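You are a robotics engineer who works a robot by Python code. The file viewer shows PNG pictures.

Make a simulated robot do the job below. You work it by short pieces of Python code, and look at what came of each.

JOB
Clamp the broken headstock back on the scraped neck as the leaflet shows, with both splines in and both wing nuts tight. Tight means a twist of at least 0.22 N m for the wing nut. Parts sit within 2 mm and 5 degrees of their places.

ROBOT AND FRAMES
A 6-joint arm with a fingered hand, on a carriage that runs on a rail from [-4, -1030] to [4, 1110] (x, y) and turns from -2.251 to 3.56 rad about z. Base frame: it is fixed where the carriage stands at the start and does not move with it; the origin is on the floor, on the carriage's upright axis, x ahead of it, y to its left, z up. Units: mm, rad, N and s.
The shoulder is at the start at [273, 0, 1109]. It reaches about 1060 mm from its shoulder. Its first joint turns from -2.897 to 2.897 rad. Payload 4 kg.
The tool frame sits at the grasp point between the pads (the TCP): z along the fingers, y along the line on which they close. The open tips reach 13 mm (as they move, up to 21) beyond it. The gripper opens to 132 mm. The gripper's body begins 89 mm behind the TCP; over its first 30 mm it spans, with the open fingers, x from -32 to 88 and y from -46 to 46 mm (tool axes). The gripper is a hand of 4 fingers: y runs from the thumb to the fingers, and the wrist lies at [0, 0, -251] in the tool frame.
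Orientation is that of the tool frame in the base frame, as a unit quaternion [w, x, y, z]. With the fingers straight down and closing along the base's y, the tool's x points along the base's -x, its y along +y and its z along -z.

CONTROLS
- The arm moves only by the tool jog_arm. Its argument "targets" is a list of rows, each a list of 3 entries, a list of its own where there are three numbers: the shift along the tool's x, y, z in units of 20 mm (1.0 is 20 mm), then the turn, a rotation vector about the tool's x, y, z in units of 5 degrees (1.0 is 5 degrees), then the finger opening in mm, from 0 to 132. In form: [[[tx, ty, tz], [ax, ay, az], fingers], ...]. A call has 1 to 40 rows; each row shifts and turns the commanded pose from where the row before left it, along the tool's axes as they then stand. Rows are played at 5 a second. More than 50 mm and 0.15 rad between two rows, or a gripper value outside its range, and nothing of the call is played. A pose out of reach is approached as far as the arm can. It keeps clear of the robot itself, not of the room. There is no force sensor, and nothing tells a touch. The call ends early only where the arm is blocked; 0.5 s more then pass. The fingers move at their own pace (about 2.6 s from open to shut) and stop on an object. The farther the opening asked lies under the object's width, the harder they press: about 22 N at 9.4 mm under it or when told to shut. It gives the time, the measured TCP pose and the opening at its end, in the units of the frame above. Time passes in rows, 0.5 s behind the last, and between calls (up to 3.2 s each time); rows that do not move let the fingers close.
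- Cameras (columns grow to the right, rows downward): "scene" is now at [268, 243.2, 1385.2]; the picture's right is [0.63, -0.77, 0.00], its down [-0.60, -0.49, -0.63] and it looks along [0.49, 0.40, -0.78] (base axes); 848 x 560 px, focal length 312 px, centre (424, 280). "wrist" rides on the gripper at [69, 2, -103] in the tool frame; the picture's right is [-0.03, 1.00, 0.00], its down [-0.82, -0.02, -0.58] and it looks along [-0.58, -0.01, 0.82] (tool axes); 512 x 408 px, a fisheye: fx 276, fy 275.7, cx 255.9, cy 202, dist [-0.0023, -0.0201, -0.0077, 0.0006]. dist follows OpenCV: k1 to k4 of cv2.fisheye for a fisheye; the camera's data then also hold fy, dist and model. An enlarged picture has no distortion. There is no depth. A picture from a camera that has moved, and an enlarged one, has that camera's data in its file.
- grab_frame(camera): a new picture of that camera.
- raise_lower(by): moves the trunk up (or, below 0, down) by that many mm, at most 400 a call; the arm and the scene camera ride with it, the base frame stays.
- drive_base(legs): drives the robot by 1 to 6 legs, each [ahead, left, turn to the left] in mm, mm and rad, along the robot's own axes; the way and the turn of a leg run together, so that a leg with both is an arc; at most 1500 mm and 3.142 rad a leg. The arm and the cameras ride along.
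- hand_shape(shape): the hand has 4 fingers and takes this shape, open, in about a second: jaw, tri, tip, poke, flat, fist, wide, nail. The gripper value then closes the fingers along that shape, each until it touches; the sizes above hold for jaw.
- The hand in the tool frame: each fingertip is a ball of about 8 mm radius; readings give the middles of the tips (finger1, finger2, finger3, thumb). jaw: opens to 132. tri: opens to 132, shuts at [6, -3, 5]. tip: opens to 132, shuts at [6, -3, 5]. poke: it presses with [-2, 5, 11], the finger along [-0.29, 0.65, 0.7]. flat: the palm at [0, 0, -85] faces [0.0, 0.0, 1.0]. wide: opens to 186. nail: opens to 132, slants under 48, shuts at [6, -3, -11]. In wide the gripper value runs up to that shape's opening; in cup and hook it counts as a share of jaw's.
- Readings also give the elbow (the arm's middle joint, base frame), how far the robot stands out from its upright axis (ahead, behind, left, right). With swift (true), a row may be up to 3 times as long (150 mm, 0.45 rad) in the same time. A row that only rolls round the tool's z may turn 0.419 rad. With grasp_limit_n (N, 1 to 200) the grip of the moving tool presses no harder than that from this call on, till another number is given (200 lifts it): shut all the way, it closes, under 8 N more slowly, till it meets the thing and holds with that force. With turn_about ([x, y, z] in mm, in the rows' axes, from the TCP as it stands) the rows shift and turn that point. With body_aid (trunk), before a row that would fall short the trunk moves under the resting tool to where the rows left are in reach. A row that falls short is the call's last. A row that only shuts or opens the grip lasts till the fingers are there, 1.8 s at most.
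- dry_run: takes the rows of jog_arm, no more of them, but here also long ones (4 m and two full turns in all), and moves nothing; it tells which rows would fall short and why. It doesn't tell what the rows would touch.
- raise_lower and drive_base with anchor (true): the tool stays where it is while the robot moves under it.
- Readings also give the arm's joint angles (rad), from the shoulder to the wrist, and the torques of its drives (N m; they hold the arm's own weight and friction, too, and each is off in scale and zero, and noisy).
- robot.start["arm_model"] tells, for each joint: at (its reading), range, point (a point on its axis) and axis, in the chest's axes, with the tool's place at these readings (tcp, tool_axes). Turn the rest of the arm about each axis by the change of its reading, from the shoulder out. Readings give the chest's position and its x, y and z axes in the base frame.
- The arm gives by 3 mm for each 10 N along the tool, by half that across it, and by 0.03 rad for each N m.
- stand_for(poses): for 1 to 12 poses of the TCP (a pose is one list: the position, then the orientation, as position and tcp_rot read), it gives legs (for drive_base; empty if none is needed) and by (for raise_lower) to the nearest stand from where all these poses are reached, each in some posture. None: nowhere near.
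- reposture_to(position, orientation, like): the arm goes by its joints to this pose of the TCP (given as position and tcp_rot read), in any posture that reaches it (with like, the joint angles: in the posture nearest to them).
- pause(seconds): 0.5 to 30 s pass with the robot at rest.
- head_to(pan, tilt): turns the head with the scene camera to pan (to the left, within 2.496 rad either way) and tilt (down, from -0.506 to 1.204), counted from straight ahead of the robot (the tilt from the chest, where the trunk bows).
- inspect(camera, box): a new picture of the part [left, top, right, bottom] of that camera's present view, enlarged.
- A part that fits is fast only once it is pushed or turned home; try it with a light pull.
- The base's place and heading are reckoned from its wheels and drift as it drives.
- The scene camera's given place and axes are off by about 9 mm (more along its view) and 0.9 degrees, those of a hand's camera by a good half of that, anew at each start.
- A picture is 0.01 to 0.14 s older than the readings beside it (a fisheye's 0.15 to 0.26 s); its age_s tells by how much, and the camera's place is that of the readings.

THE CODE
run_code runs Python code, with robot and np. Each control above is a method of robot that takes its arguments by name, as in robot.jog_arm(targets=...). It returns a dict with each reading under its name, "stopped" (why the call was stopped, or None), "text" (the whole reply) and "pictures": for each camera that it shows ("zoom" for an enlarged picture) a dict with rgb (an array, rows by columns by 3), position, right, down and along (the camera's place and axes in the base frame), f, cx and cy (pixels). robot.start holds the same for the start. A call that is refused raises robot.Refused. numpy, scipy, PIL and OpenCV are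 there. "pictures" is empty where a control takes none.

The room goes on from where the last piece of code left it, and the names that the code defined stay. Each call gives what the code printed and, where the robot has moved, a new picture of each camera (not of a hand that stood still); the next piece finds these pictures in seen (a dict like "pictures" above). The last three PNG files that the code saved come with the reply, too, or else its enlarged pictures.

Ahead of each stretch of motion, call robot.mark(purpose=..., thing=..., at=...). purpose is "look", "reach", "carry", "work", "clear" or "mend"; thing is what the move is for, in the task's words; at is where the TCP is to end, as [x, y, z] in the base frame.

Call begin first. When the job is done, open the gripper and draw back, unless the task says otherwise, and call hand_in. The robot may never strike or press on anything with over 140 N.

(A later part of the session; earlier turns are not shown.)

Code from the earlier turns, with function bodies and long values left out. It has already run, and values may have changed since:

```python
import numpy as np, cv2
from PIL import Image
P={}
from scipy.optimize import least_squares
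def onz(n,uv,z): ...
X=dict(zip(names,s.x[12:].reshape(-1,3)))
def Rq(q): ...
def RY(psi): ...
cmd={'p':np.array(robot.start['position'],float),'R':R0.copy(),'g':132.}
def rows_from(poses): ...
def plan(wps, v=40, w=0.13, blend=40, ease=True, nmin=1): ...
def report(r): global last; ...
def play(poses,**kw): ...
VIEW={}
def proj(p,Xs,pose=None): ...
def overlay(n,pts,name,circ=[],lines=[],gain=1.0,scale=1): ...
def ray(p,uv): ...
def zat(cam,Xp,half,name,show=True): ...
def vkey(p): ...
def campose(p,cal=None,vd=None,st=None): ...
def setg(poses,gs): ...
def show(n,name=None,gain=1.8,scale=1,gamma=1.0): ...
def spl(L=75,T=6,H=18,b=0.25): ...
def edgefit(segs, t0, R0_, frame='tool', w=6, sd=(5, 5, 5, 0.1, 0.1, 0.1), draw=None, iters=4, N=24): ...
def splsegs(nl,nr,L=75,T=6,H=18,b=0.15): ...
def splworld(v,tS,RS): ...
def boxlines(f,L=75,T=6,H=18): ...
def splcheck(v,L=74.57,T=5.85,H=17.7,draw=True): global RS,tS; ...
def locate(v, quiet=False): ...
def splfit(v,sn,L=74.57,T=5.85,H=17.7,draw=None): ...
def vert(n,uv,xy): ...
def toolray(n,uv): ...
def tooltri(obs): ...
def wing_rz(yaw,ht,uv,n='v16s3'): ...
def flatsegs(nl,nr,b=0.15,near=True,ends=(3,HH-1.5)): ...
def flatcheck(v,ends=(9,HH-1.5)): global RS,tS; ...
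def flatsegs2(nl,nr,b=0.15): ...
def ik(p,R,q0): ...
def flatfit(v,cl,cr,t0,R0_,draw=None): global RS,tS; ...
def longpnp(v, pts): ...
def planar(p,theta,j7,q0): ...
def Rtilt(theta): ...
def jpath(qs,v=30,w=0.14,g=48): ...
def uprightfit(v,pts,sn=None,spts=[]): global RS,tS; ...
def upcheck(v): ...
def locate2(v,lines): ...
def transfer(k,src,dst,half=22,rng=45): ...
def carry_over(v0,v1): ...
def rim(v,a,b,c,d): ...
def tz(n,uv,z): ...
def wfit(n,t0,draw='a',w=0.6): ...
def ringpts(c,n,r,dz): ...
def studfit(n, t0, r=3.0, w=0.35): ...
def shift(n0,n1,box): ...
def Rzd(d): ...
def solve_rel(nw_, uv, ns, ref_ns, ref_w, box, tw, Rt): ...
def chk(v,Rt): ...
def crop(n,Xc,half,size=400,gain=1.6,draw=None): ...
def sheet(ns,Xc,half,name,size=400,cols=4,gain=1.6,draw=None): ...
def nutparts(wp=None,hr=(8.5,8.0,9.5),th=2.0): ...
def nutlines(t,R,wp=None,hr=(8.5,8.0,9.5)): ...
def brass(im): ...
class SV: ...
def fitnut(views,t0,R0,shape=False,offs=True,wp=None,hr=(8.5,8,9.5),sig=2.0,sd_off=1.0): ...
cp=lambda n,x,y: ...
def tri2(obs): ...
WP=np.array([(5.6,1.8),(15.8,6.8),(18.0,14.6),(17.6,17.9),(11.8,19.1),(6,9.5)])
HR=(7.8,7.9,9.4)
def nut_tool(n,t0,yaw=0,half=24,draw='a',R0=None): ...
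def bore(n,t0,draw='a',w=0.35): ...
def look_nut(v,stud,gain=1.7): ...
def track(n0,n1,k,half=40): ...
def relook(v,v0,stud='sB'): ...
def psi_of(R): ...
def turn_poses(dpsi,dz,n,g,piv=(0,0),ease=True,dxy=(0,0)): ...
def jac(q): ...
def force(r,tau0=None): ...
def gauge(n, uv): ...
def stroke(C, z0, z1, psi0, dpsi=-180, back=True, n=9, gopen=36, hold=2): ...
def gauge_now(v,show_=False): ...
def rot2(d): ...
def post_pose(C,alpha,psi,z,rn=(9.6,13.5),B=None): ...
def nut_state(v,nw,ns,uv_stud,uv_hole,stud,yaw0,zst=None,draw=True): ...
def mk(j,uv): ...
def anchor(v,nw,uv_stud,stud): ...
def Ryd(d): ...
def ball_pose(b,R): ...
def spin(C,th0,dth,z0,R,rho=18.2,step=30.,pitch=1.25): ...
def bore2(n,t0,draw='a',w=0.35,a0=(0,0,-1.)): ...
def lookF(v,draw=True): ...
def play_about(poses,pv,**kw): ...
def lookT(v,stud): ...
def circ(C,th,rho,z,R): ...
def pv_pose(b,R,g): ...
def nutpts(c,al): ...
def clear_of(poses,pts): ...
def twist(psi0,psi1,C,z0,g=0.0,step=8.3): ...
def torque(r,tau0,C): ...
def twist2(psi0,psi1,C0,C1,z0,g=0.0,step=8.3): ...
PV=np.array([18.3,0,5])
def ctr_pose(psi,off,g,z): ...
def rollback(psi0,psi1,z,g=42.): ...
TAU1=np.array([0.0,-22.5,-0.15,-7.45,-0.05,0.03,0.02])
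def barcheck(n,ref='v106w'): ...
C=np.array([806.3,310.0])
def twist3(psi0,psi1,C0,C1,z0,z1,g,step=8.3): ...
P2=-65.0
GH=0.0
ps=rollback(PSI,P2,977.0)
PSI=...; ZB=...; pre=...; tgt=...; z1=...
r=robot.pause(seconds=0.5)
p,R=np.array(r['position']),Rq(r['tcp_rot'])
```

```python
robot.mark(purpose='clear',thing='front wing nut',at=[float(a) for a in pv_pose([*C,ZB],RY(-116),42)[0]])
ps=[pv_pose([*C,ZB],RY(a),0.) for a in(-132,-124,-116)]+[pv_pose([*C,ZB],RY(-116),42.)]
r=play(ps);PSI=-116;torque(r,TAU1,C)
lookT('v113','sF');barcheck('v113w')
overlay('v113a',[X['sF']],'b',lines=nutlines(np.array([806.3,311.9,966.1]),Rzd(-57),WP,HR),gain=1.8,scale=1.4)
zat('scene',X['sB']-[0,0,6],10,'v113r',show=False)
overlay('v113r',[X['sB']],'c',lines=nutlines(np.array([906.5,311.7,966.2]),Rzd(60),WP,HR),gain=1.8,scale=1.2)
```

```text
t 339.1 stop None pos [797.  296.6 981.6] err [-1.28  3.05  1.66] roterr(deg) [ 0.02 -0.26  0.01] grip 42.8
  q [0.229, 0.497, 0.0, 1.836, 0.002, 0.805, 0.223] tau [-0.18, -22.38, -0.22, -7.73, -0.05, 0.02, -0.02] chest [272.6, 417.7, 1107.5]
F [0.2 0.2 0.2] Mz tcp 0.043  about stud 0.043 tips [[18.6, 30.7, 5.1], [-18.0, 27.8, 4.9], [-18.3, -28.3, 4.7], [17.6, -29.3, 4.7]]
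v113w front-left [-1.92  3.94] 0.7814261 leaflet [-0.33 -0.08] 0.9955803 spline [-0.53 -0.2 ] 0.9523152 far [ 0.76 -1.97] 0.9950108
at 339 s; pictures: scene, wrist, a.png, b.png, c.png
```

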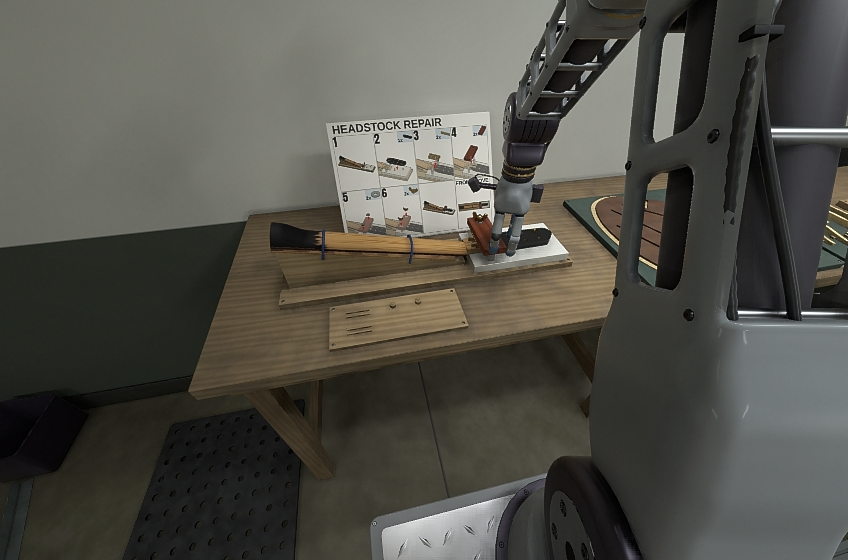

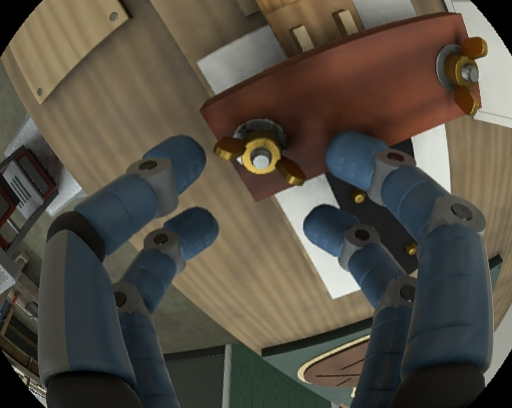

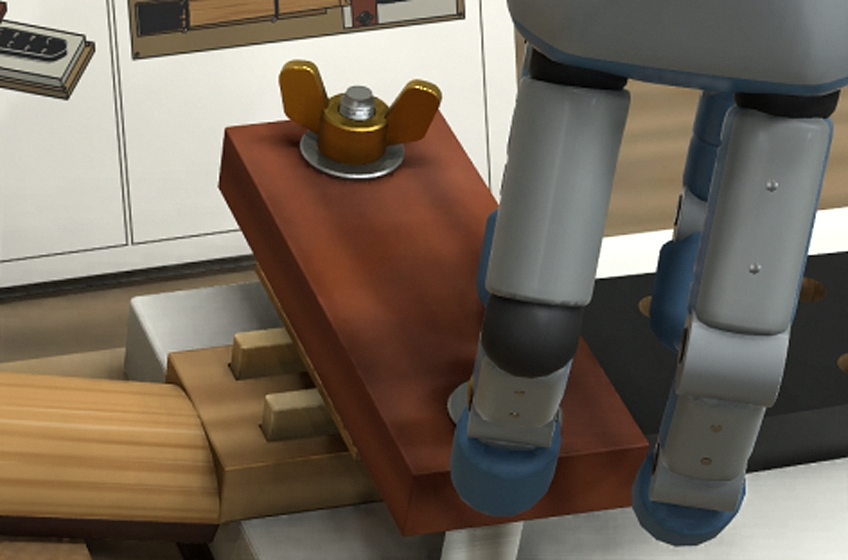

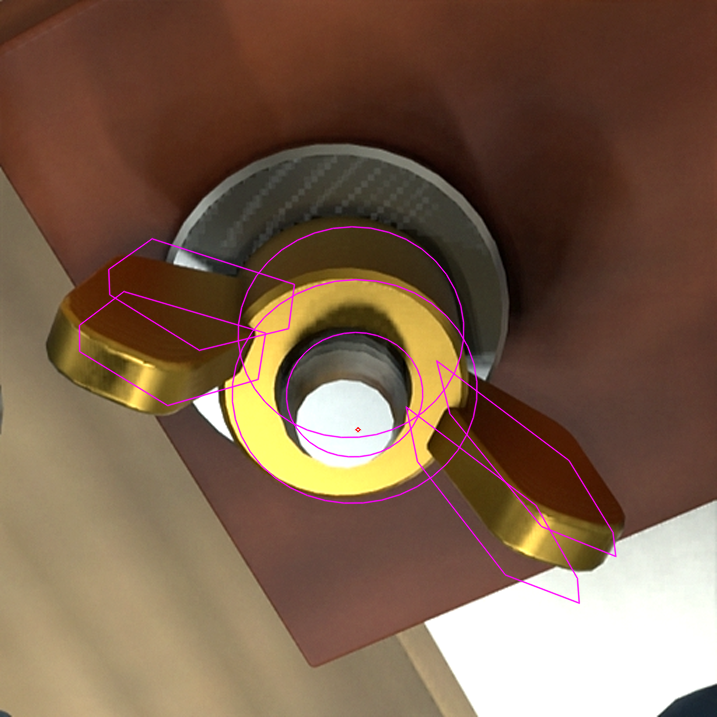

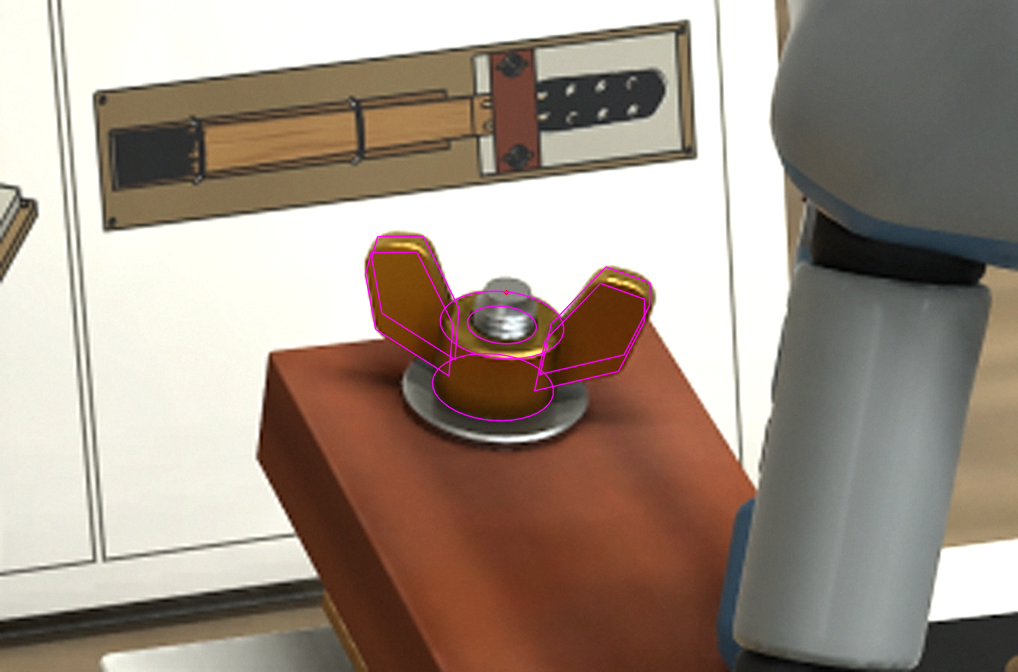

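```python
def grid(n,box,name,scale=4,gain=2.0,step=10):
    l,t,r_,b=box;im=np.clip(P[n]['rgb'][t:b,l:r_].astype(float)*gain,0,255).astype(np.uint8);im=cv2.resize(im,None,fx=scale,fy=scale,interpolation=cv2.INTER_CUBIC)
    for x in range((l//20+1)*20,r_,20): cv2.line(im,((x-l)*scale,0),((x-l)*scale,8),(255,0,0),1);cv2.putText(im,str(x),((x-l)*scale-12,20),0,0.4,(255,0,0))
    for y in range((t//20+1)*20,b,20): cv2.line(im,(0,(y-t)*scale),(8,(y-t)*scale),(255,0,0),1);cv2.putText(im,str(y),(10,(y-t)*scale+4),0,0.4,(255,0,0))
    Image.fromarray(im).save(name+'.png')
grid('v112a',(90,170,470,420),'a',3);grid('v113a',(20,150,470,430),'b',3)
print(VIEW['v112']['p'],VIEW['v113']['p'],P['v113a']['age_s'] if 'age_s' in P['v113a'] else None)
```

```text
[794.7 302.7 980.5] [797.  296.6 981.6] 0.186
at 339 s; pictures: a.png, b.png
```

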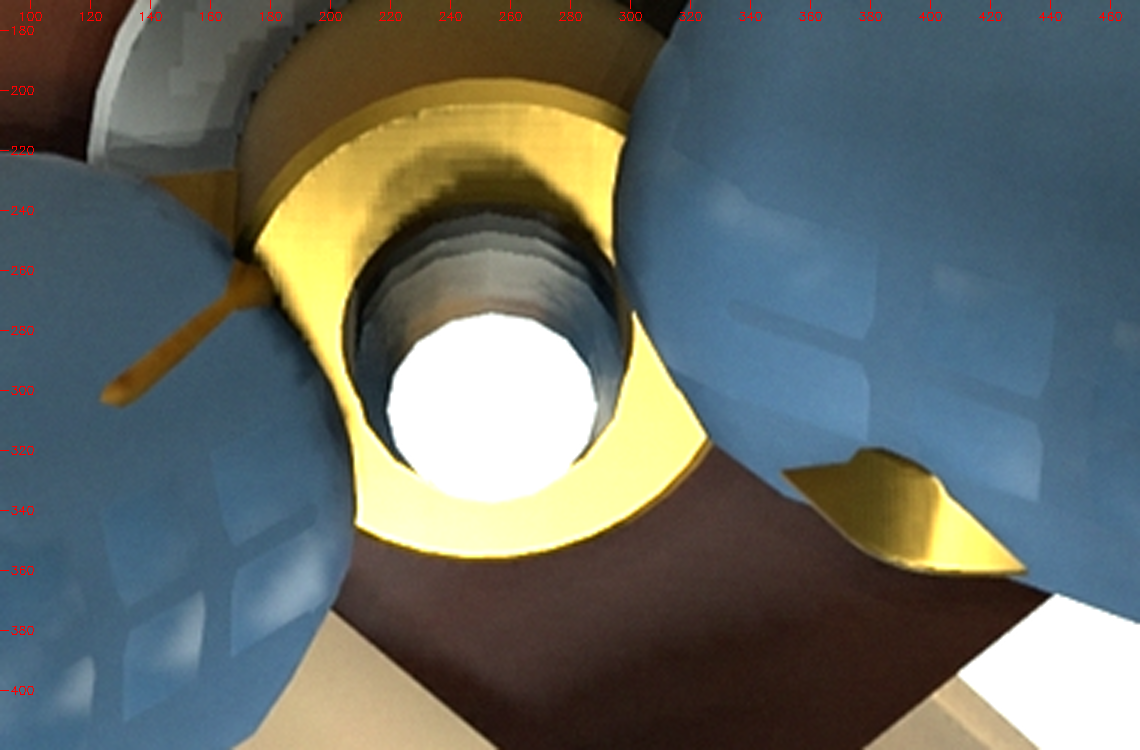

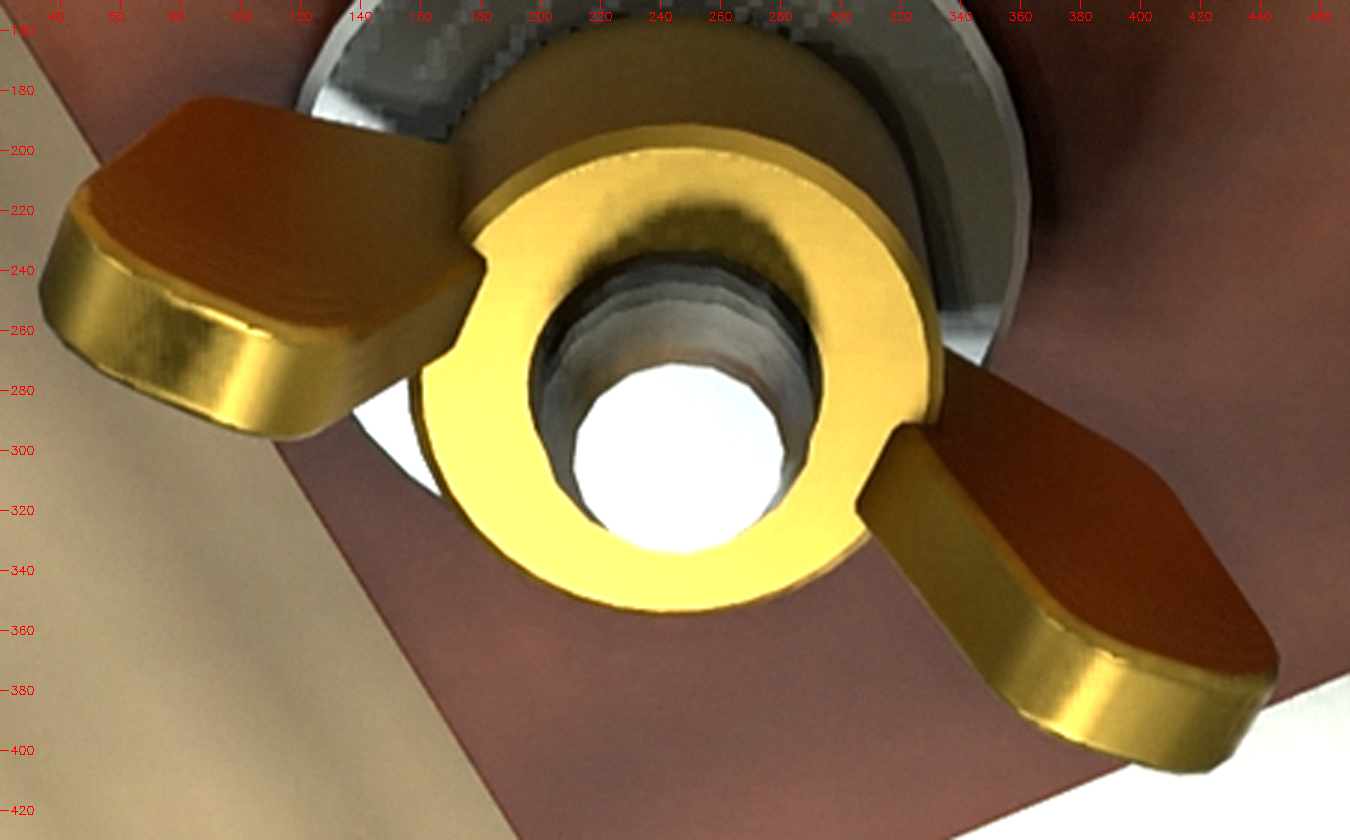

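```python
zt=966.1+9.4
c1=onz('v113a',(245,278.5),zt);c0=onz('v112a',(252.7,282.5),zt)
a=onz('v113a',(176.7,252),zt);b=onz('v113a',(313,305.5),zt);al_now=np.degrees(np.arctan2(*(b-a)[[1,0]]));print('c',c1,c0,'mid',(a+b)/2,'alpha now',al_now)
def onplane(n,uv,c,al,off):
    o,d=ray(P[n],uv);nn=Rzd(al)[:,1];q=o+d*(off-(o-c)@nn)/(d@nn);return Rzd(al).T@(q-c)
S1=[(306,320),(330,353),(350,382),(360,391),(375,397),(395,403),(412,407),(423,406)]
for off in(2,-2): print(off,np.array([onplane('v113a',u,c1,al_now,off) for u in S1]).round(1).tolist())
side=-2 if abs(onplane('v113a',S1[0],c1,al_now,-2)[2])<abs(onplane('v113a',S1[0],c1,al_now,2)[2]) else 2
E=np.array([onplane('v113a',u,c1,al_now,side) for u in S1]);E=np.vstack([np.linspace(p,q,12) for p,q in zip(E[:-1],E[1:])])
S0=np.array([(358,337),(375,352),(385,358),(395,361),(410,362),(430,361)],float)
for da in range(-14,8,2):
    U=proj(P['v112a'],c0+E@Rzd(al_now+da).T);print(da,np.round([np.linalg.norm(U-s,axis=1).min() for s in S0],1))
```

```text
c [805.83 312.64 975.5 ] [806.36 312.01 975.5 ] mid [805.87 312.55 975.5 ] alpha now -50.58391075520308
2 [[4.6, 2.0, 8.1], [6.4, 2.0, 12.5], [7.9, 2.0, 16.2], [8.7, 2.0, 17.1], [10.0, 2.0, 17.2], [11.8, 2.0, 16.9], [13.4, 2.0, 16.5], [14.6, 2.0, 15.6]]
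-2 [[7.1, -2.0, -0.9], [9.2, -2.0, 4.0], [10.8, -2.0, 8.1], [11.6, -2.0, 9.0], [13.1, -2.0, 9.1], [15.1, -2.0, 8.8], [16.9, -2.0, 8.3], [18.1, -2.0, 7.4]]
-14 [20.2 24.8 29.1 30.6 33.  36.7]
-12 [17.  21.1 24.9 26.1 28.1 31.9]
-10 [13.8 17.6 20.8 21.6 23.2 26.5]
-8 [10.5 13.9 16.6 17.1 18.3 21.1]
-6 [ 7.3 10.4 12.4 12.6 13.5 15.7]
-4 [ 4.1  6.7  8.2  8.1  8.7 10.4]
-2 [1.  3.3 4.  3.7 3.9 5.2]
0 [2.6 0.7 0.5 0.7 0.8 0.1]
2 [5.6 4.2 4.4 5.1 5.5 5.2]
4 [ 8.9  7.7  8.6  9.4 10.1 10.4]
6 [12.  11.5 12.8 13.6 14.7 15.6]
at 339 s; pictures: none, as the robot has not moved
```

```python
zat('wrist',X['sB']-[0,0,6],30,'v113d',show=False)
CR_=np.array([906.9,309.8]);ZB=975.4;P2=15.0
wps=[pv_pose([C[0]+2,C[1],998],RY(-100),42),pv_pose([CR_[0]-3,CR_[1],998],RY(-3),42),pv_pose([*CR_,ZB],RY(P2),32)]
ps=plan(wps,v=11,w=0.145,blend=10)
pts=np.vstack([nutpts([806.4,312,966.1],-50.6),nutpts([906.5,311.7,966.3],60)])
print(len(ps),np.array(clear_of(ps,pts)))
d=robot.dry_run(targets=rows_from(ps));print(d['text'][:200])
assert min(clear_of(ps,pts))>2.5 and 'every row is in reach' in d['text']
robot.mark(purpose='reach',thing='rear wing nut',at=[float(a) for a in ps[-1][0]])
r=play(ps);PSI=P2;C=CR_
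r=robot.pause(seconds=0.5);report(r);TAU3=np.array(r['joint torques']);print('pv',np.array(r['position'])+Rq(r['tcp_rot'])@PV)
lookT('v114','sB');barcheck('v114w')
overlay('v114a',[X['sB']],'b',lines=nutlines(np.array([906.5,311.7,966.2]),Rzd(60),WP,HR),gain=1.8,scale=1.4)
zat('scene',X['sF']-[0,0,6],10,'v114f',show=False);show('v114f','c',1.8)
```

```text
18 [ 6.   6.2  7.8 10.8  8.8  8.9  5.2  4.8  4.8  5.3  5.3  5.2  8.1 12.7  9.9  5.8  5.7  5.5]
every row is in reach
fingertips at the last pose, as now bent (base frame): [[899.0, 341.0, 977.0], [935.0, 348.0, 977.0], [949.0, 293.0, 977.0], [914.0, 283.0, 977.0]]
t 343.2 stop None pos [924.6 315.7 982.3] err [0.02 1.16 1.9 ] roterr(deg) [-0.11 -0.01 -0.18] grip 31.0
  q [0.154, 0.744, 0.0, 1.372, -0.003, 1.028, -1.981] tau [-0.09, -29.11, -0.1, -8.34, -0.07, 0.0, 0.06] chest [272.6, 417.8, 1107.5]
t 343.7 stop None pos [924.6 315.6 982.5] err [0.02 1.06 2.1 ] roterr(deg) [-0.13  0.1  -0.41] grip 31.1
  q [0.154, 0.744, 0.0, 1.372, -0.003, 1.028, -1.979] tau [-0.1, -28.93, -0.04, -8.58, -0.07, 0.05, 0.03] chest [272.6, 417.8, 1107.5]
pv [906.88 310.98 977.54]
v114w front-left [-2.3   3.95] 0.7669033 leaflet [-0.32 -0.05] 0.940487 spline [-0.12  0.05] 0.83536166 far [301.61  12.64] 0.76137555
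at 344 s; pictures: scene, wrist, a.png, b.png, c.png
```

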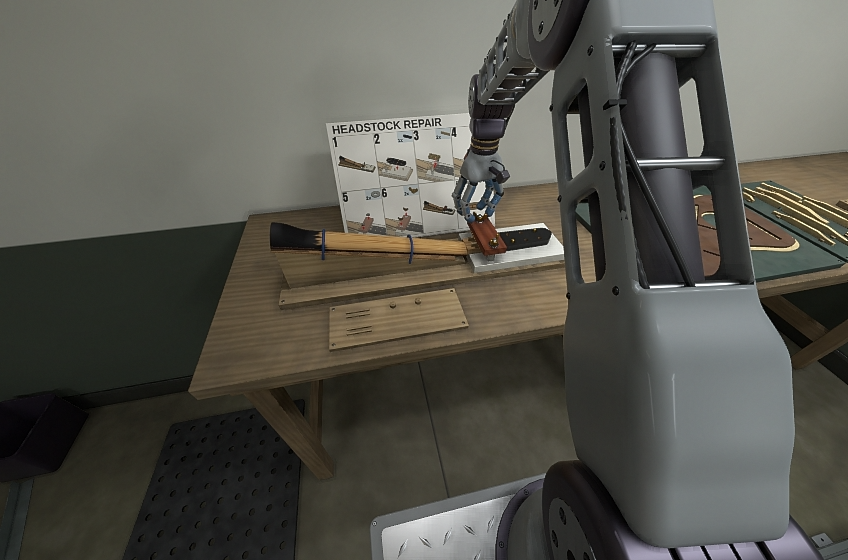

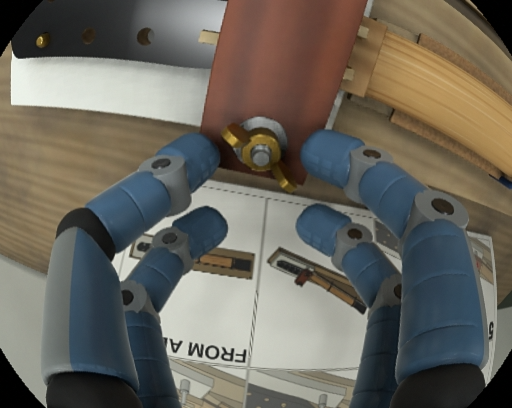

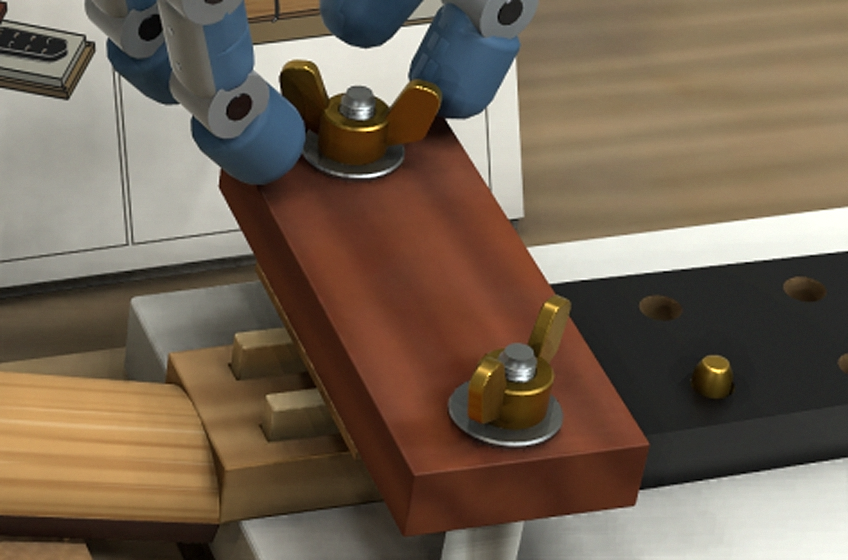

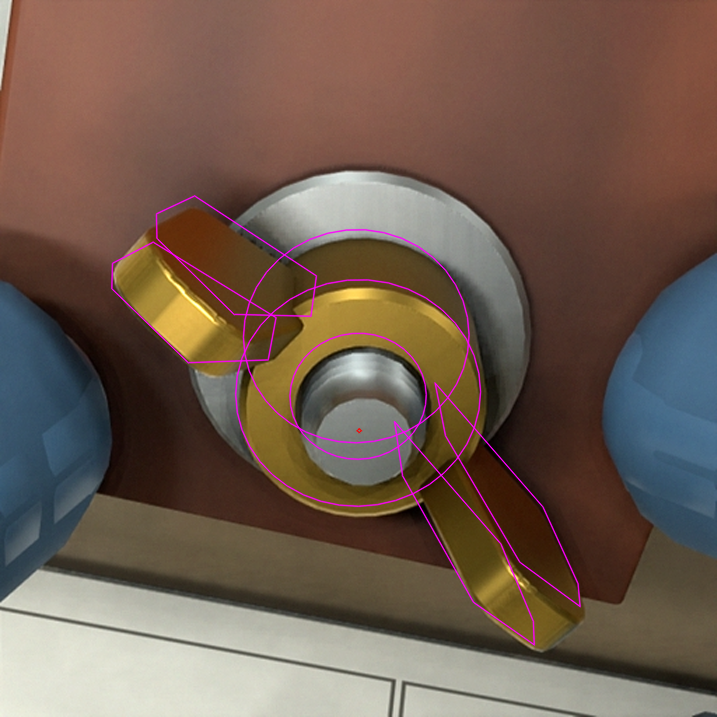

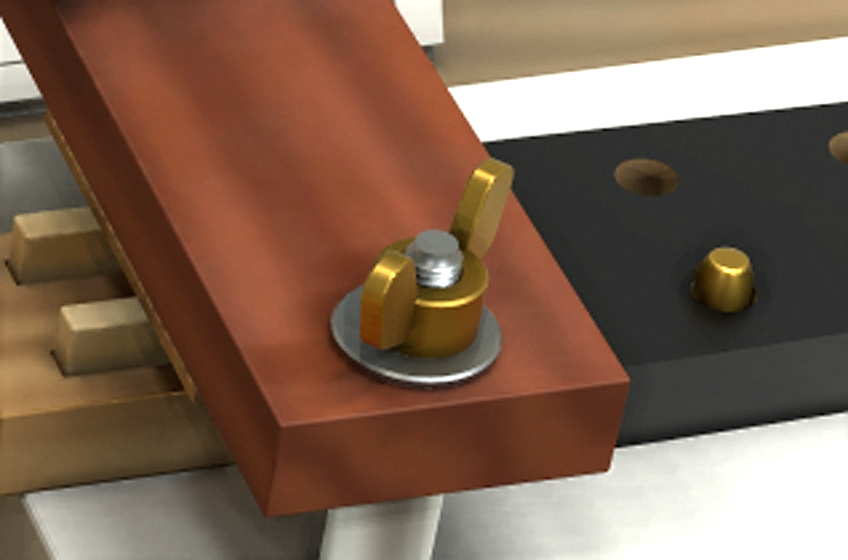

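```python
from scipy.ndimage import map_coordinates,gaussian_filter
def fitc(n,c,rad,angs,chan=None,sign=1,w=0.5,free_r=False,z=None):
    im=P[n]['rgb'].astype(float);im=gaussian_filter(im.mean(2) if chan is None else im[...,0]*chan[0]+im[...,1]*chan[1]+im[...,2]*chan[2],0.8)
    c=np.array(c,float)
    for it in range(4):
        pts=[]
        for a in np.radians(angs):
            rr=np.linspace(rad-w,rad+w,61);Q=c+np.c_[rr*np.cos(a),rr*np.sin(a),0*rr];U=proj(P[n],Q)-0.5
            v=map_coordinates(im,[U[:,1],U[:,0]],order=1);g=np.gradient(v)*sign if sign else np.abs(np.gradient(v));k=g.argmax();pts.append(Q[k,:2])
        pts=np.array(pts)
        s=least_squares(lambda x:np.linalg.norm(pts-x[:2],axis=1)-(x[2] if free_r else rad)+0*x[2],np.r_[c[:2],rad],loss='soft_l1',f_scale=0.04)
        c[:2]=s.x[:2];rad=s.x[2] if free_r else rad
    return c,rad,np.median(np.abs(s.fun))
def protr(n,uh,us,zt,ah,as_):
    ch,rh,eh=fitc(n,onz(n,uh,zt),7.55,ah,chan=(1,0,-1),sign=-1,w=0.5,free_r=False)
    cs,rs,es=fitc(n,onz(n,us,980.45),3.05,as_,sign=0,w=0.35,free_r=True)
    o=campose(P[n])[0];d=cs-o;k=((ch[:2]-o[:2])@d[:2])/(d[:2]@d[:2]);top=o+k*d
    print(n,'hub',ch.round(2),round(eh,3),'stud',cs.round(2),round(rs,2),round(es,3),'protrusion %.2f'%(top[2]-zt),'lateral',np.linalg.norm(top[:2]-ch[:2]).round(2))
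    return ch,cs,rh,rs
grid('v114a',(140,170,380,400),'a',4);grid('v113a',(130,160,370,390),'b',4)
```

```text
at 344 s; pictures: a.png, b.png
```

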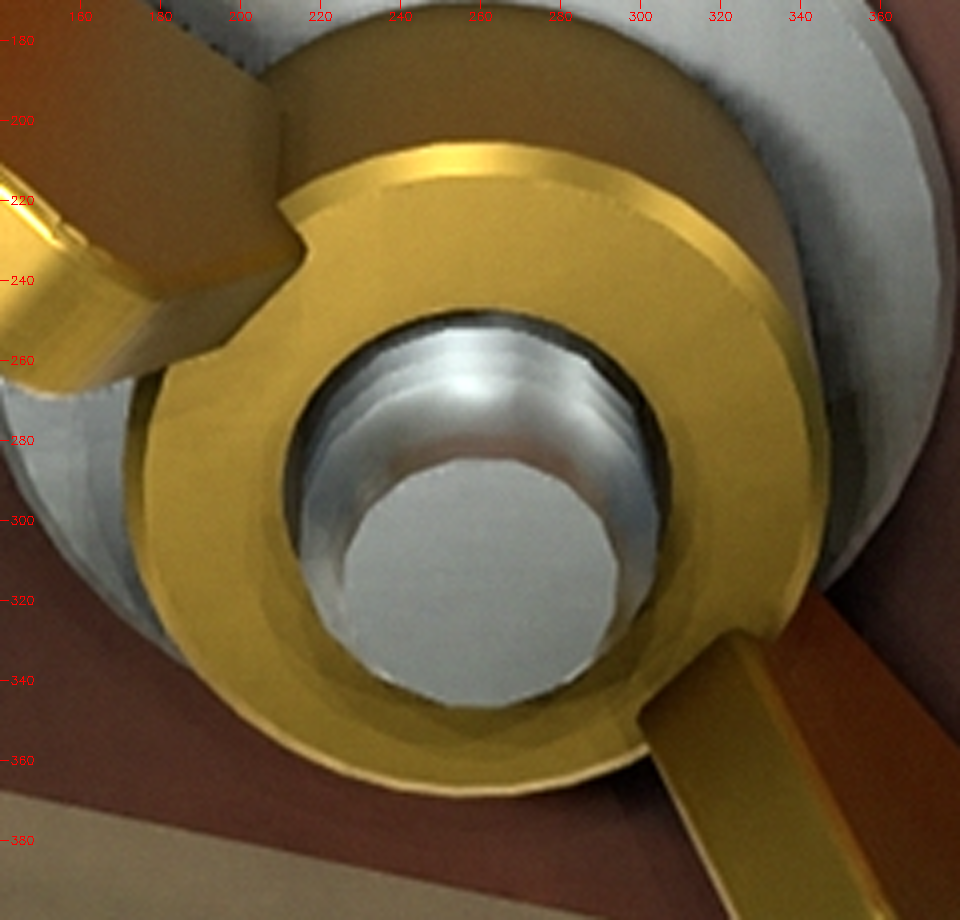

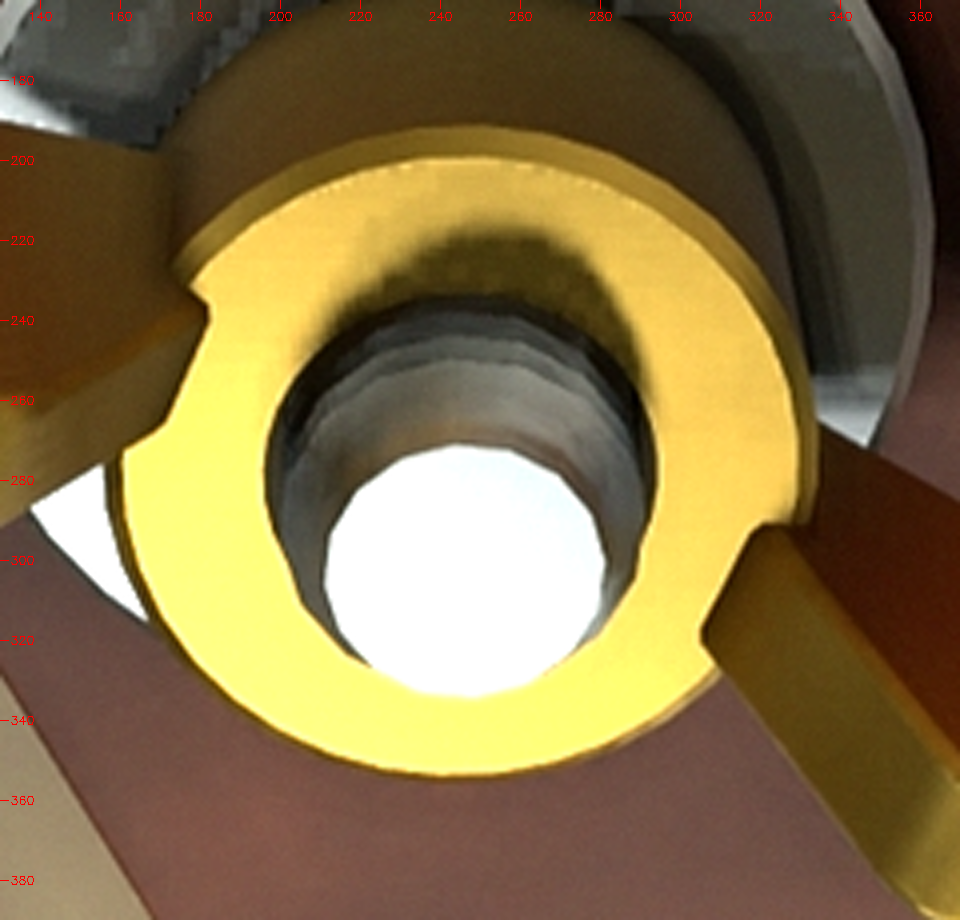

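```python
def protr2(n,xh,h0,h1,xs,s0,s1,zt):
    ch=(onz(n,(xh,h0),zt)+onz(n,(xh,h1),zt))/2;cs=(onz(n,(xs,s0),980.45)+onz(n,(xs,s1),980.45))/2
    o=campose(P[n])[0];d=cs-o;k=((ch[:2]-o[:2])@d[:2])/(d[:2]@d[:2]);top=o+k*d
    print(n,'hub',ch.round(2),'dia',np.linalg.norm(onz(n,(xh,h0),zt)-onz(n,(xh,h1),zt)).round(2),'protrusion %.2f'%(top[2]-zt))
protr2('v113a',245,199.25,352.75,246.5,271,334.25,975.5)
protr2('v114a',259.5,214.25,367.5,260,284.5,346.75,975.8)
for n,uh,us,zt in(('v113a',(245,276),(246.5,302.6),975.5),('v114a',(259.5,290.9),(260,315.6),975.8),('v103a',(257.5,285),(258.5,303),977.2),('v106a',(258,295),(258,316),976.85)):
    R_=VIEW[n[:4]]['R'];th=np.degrees(np.arctan2(R_[1,0],R_[0,0]))
    ci,ri,ei=fitc(n,onz(n,uh,zt),4.4,th+np.arange(-95,96,5),chan=(1,0,-1),sign=1,w=0.5,free_r=False)
    co,ro,eo=fitc(n,ci,7.85,th+180+np.arange(-25,26,3),chan=(0,1,-1),sign=-1,w=0.5,free_r=False)
    cs,rs,es=fitc(n,onz(n,us,980.45),3.03,np.arange(0,360,6),sign=0,w=0.3,free_r=True)
    o=campose(P[n])[0];d=cs-o;k=((ci[:2]-o[:2])@d[:2])/(d[:2]@d[:2]);top=o+k*d
    print(n,ci.round(2),round(ei,3),cs.round(2),round(rs,2),round(es,3),'protrusion %.2f'%(top[2]-zt))
a=onz('v114a',(207,244),975.8);b=onz('v114a',(310,339),975.8);print('alpha rear',np.degrees(np.arctan2(*(b-a)[[1,0]])))
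```

```text
v113a hub [805.81 312.59 975.5 ] dia 15.12 protrusion 4.79
v114a hub [907.27 312.23 975.8 ] dia 15.09 protrusion 4.53
v113a [805.85 312.64 975.5 ] 0.035 [805.83 312.66 980.45] 3.0 0.02 protrusion 4.94
v114a [907.2 312.2 975.8] 0.016 [907.26 312.19 980.45] 3.02 0.029 protrusion 4.76
v103a [806.87 311.88 977.2 ] 0.016 [806.97 311.92 980.45] 2.97 0.02 protrusion 3.01
v106a [806.84 311.01 976.85] 0.032 [806.84 310.99 980.45] 3.02 0.015 protrusion 3.63
alpha rear 58.43409702308741
at 344 s; pictures: none, as the robot has not moved
```

```python
C=C+[0.2,0.9];ZB=974.3;GH=0.
TAU3=np.array([-0.1,-29.0,-0.07,-8.46,-0.07,0.03,0.025])
robot.mark(purpose='work',thing='rear wing nut',at=[float(a) for a in pv_pose([*C,ZB],RY(-90),0)[0]])
ps=[pv_pose([*C,ZB],RY(PSI),24.),pv_pose([*C,ZB],RY(PSI),GH)]+twist3(PSI,-17,C,C,ZB,ZB,GH)
r=play(ps);PSI=-17;M=-torque(r,TAU3,C);HIST=[(PSI,M)]
for k in range(13):
    if M>0.36 or r['stopped']: break
    d=11 if M<0.24 else 5
    pvm=np.array(r['position'])+Rq(r['tcp_rot'])@PV
    if pvm[2]>978.3 or (k>1 and max(h[1] for h in HIST[-3:])<0.03): print('check',pvm);break
    ZB-=1.25*d/360
    r=play([pv_pose([*C,ZB],RY(PSI-d*u),GH) for u in((0.5,1) if d>8 else (1,))]);PSI-=d
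    M=-torque(r,TAU3,C);HIST.append((PSI,M))
r=robot.pause(seconds=0.5);report(r);torque(r,TAU3,C);print(np.round(HIST,2).tolist())
lookT('v115','sB');p,R=np.array(r['position']),Rq(r['tcp_rot']);print('pv meas',p+R@PV,PSI);barcheck('v115w')
overlay('v115a',[X['sB']],'b',lines=nutlines(np.array([906.9,312,966.1]),Rzd(PSI+90-20),WP,HR),gain=1.8,scale=1.4)
```

```text
t 346.0 stop None pos [922.3 306.9 980.5] err [-2.3   1.55  1.2 ] roterr(deg) [-0.11  0.02  0.45] grip 7.2
  q [0.169, 0.745, 0.0, 1.375, -0.002, 1.023, -1.45] tau [1.12, -29.42, 0.03, -11.02, -0.17, -1.89, 0.51] chest [272.4, 418.0, 1107.5]
F [ 7.2 -2.6 -1.2] Mz tcp -0.470  about stud -0.482 tips [[18.2, 13.3, 5.4], [-17.7, 4.3, 4.7], [-17.8, -4.1, 4.5], [15.8, -11.5, 3.2]]
t 346.5 stop None pos [922.4 306.9 980.5] err [-2.2   1.55  1.2 ] roterr(deg) [-0.11  0.02  0.45] grip 7.1
  q [0.169, 0.745, 0.0, 1.375, -0.002, 1.023, -1.45] tau [1.58, -28.68, -0.17, -11.39, -0.22, -1.78, 0.47] chest [272.4, 417.9, 1107.5]
F [ 6.9 -3.  -1.3] Mz tcp -0.448  about stud -0.468 tips [[18.2, 13.3, 5.4], [-17.7, 4.3, 4.7], [-17.8, -4.1, 4.5], [15.8, -11.5, 3.2]]
[[-17.0, 0.48]]
pv meas [904.86 312.1  975.49] -17
v115w front-left [-2.33  3.29] 0.77905715 leaflet [0.06 0.17] 0.98799616 spline [-0.19 -0.17] 0.9246173 far [ 1.74 -1.44] 0.79392266
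at 347 s; pictures: scene, wrist, a.png, b.png
```

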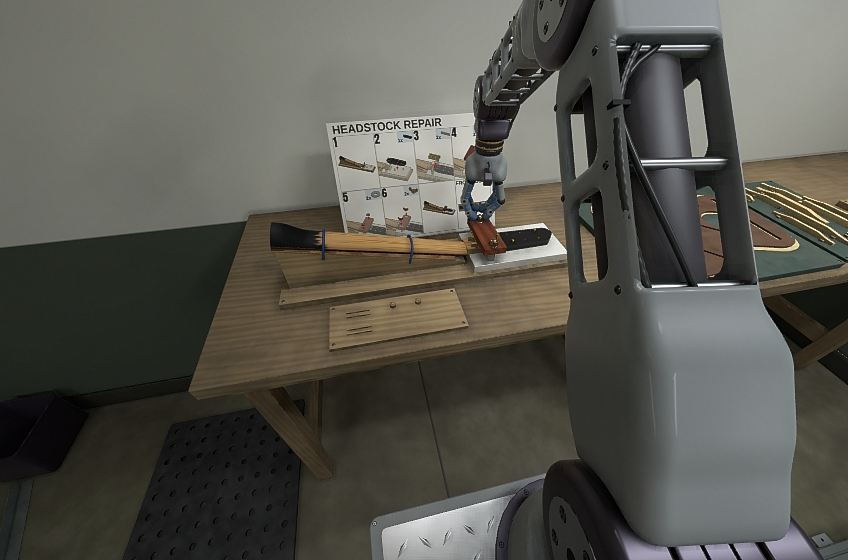

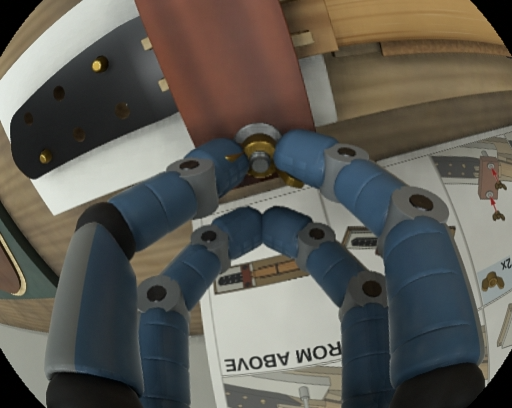

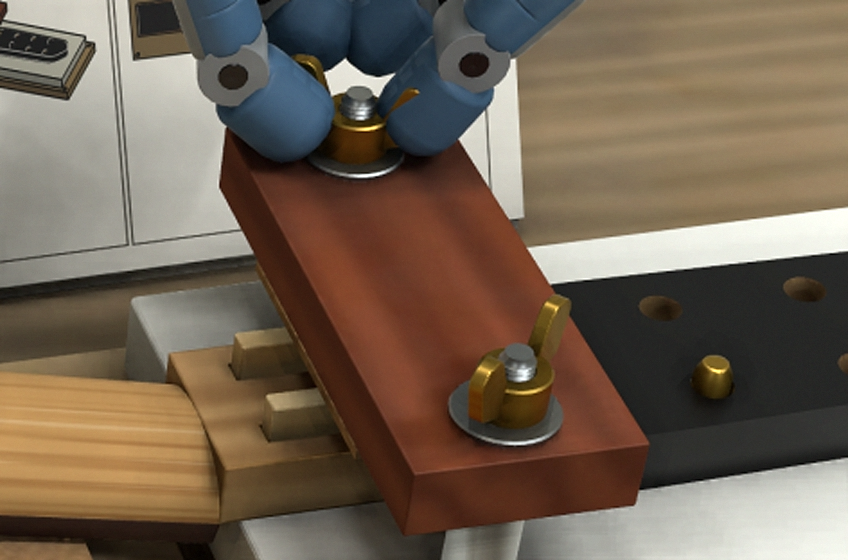

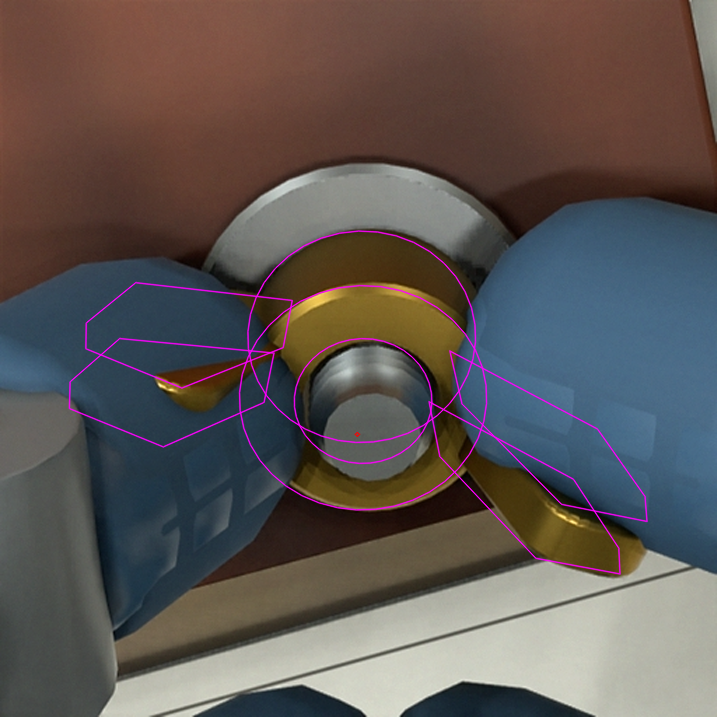

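```python
robot.mark(purpose='work',thing='rear wing nut',at=[float(a) for a in pv_pose([*C,ZB],RY(-21),0)[0]])
r=play([pv_pose([*C,ZB],RY(-21),GH)]);PSI=-21;torque(r,TAU3,C)
r=robot.pause(seconds=0.5);report(r);torque(r,TAU3,C)
lookT('v116','sB');p,R=np.array(r['position']),Rq(r['tcp_rot']);print('pv meas',p+R@PV,PSI);barcheck('v116w')
overlay('v116a',[X['sB']],'b',lines=nutlines(np.array([906.9,312,966.1]),Rzd(53),WP,HR),gain=1.8,scale=1.4)
```

```text
t 347.2 stop None pos [921.6 304.9 980.4] err [-2.58  0.76  1.1 ] roterr(deg) [0.   0.   0.85] grip 7.1
  q [0.171, 0.745, 0.0, 1.375, 0.0, 1.023, -1.393] tau [1.92, -29.62, 0.06, -12.16, -0.32, -2.42, 0.51] chest [272.3, 417.9, 1107.5]
F [ 9.2 -4.  -1. ] Mz tcp -0.485  about stud -0.489 tips [[18.2, 13.3, 5.4], [-17.7, 4.3, 4.7], [-17.8, -4.1, 4.5], [15.8, -11.5, 3.2]]
t 347.7 stop None pos [921.6 304.9 980.4] err [-2.58  0.76  1.1 ] roterr(deg) [0.   0.   0.85] grip 7.1
  q [0.171, 0.745, 0.0, 1.375, 0.0, 1.023, -1.393] tau [2.18, -29.34, -0.08, -12.39, -0.35, -2.4, 0.49] chest [272.3, 417.9, 1107.5]
F [ 9.2 -4.2 -1. ] Mz tcp -0.474  about stud -0.483 tips [[18.2, 13.3, 5.4], [-17.7, 4.3, 4.7], [-17.8, -4.1, 4.5], [15.8, -11.5, 3.2]]
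pv meas [904.42 311.2  975.4 ] -21
v116w front-left [-2.61  3.46] 0.7705894 leaflet [0.05 0.27] 0.98508185 spline [-0.22 -0.13] 0.9274858 far [ 1.72 -1.41] 0.8007717
at 348 s; pictures: scene, wrist, a.png, b.png
```

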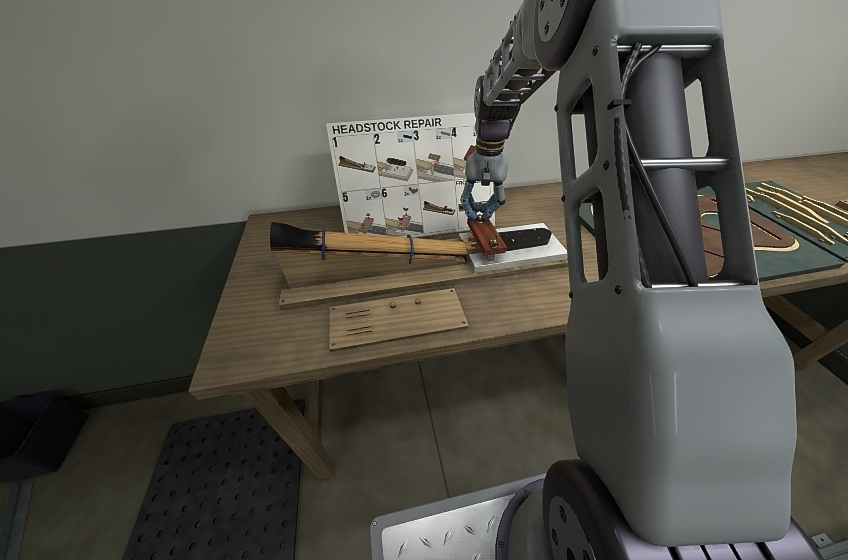

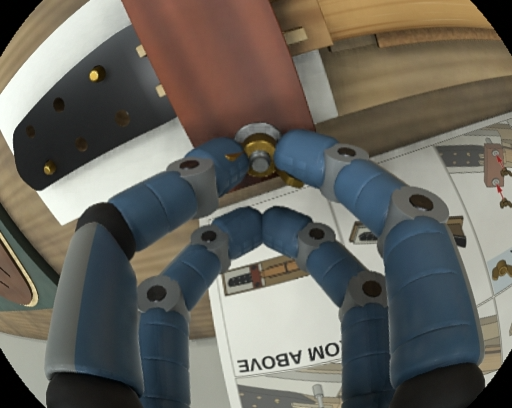

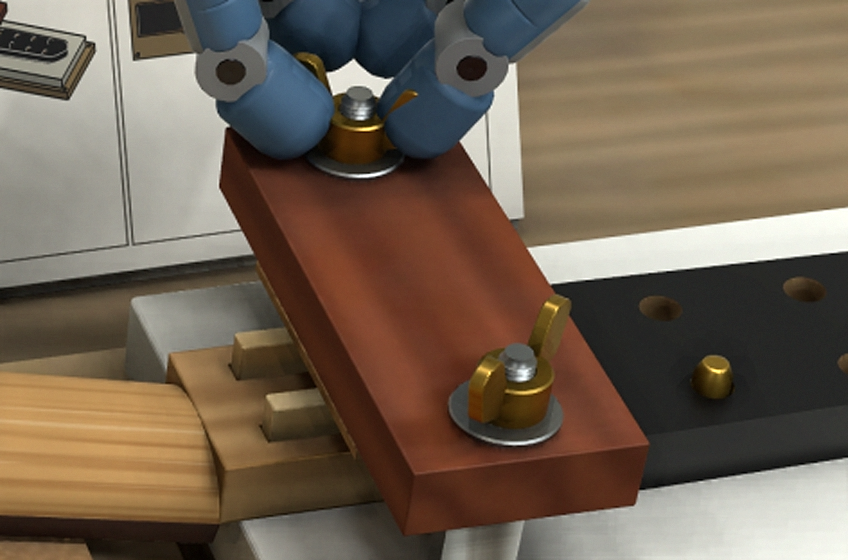

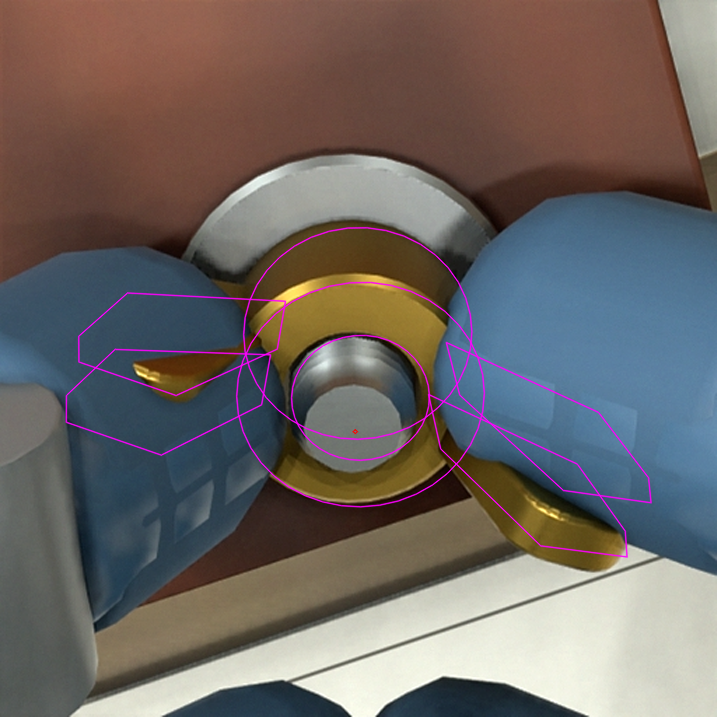

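```python
PV=np.array([16.3,0.5,5]);HIST=[(PSI,0.485)]
robot.mark(purpose='work',thing='rear wing nut',at=[float(a) for a in pv_pose([*C,ZB],RY(-90),0)[0]])
for k in range(14):
    d=8.0;ZB-=1.25*d/360
    r=play([pv_pose([*C,ZB],RY(PSI-d),GH)]);PSI-=d
    M=-torque(r,TAU3,C);HIST.append((PSI,M));pvm=np.array(r['position'])+Rq(r['tcp_rot'])@PV
    if M>0.8 or M<0.25 or r['stopped'] or pvm[2]>978.3: break
r=robot.pause(seconds=0.5);report(r);torque(r,TAU3,C);print(np.round(HIST,2).tolist())
lookT('v117','sB');p,R=np.array(r['position']),Rq(r['tcp_rot']);print('pv meas',p+R@PV,PSI);barcheck('v117w')
overlay('v117a',[X['sB']],'b',lines=nutlines(np.array([906.9,312,966.1]),Rzd(PSI+90-19),WP,HR),gain=1.8,scale=1.4)
```

```text
t 348.4 stop None pos [921.  303.6 979.3] err [-0.11  1.24  0.03] roterr(deg) [ 0.08 -0.14  0.65] grip 7.4
  q [0.176, 0.74, 0.0, 1.384, 0.003, 1.014, -1.255] tau [2.33, -30.41, -0.19, -10.43, -0.31, -0.37, 0.53] chest [272.7, 417.9, 1107.4]
F [ 1.2 -2.9  2.5] Mz tcp -0.521  about stud -0.553 tips [[18.2, 13.3, 5.4], [-17.7, 4.3, 4.7], [-17.8, -4.1, 4.5], [16.6, -12.2, 4.0]]
t 349.1 stop None pos [920.6 299.7 980.1] err [ 0.78 -0.79  0.86] roterr(deg) [ 0.07 -0.51  0.53] grip 6.9
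  q [0.182, 0.735, 0.0, 1.391, 0.003, 1.005, -1.115] tau [1.32, -30.66, -0.09, -8.44, -0.11, 0.96, 0.14] chest [272.8, 417.8, 1107.4]
F [-3.8 -0.6  3.7] Mz tcp -0.160  about stud -0.210 tips [[18.2, 13.3, 5.4], [-17.7, 4.3, 4.7], [-17.8, -4.1, 4.5], [17.8, -10.9, 3.7]]
t 349.6 stop None pos [920.7 299.5 980. ] err [ 0.88 -0.99  0.76] roterr(deg) [ 0.07 -0.51  0.17] grip 6.8
  q [0.182, 0.735, 0.0, 1.393, 0.003, 1.004, -1.112] tau [0.6, -30.29, -0.23, -8.11, -0.18, 0.89, 0.14] chest [272.8, 417.8, 1107.4]
F [-3.5 -0.2  2.8] Mz tcp -0.118  about stud -0.160 tips [[18.2, 13.3, 5.4], [-17.7, 4.3, 4.7], [-17.8, -4.1, 4.5], [17.8, -10.9, 3.7]]
[[-21.0, 0.48], [-29.0, 0.55], [-37.0, 0.21]]
pv meas [908.   309.68 974.9 ] -37.0
v117w front-left [-2.66  3.48] 0.7708779 leaflet [ 0.03 -0.37] 0.98728454 spline [-0.43 -0.16] 0.9113941 far [ 1.1  -1.91] 0.90872663
at 350 s; pictures: scene, wrist, a.png, b.png
```

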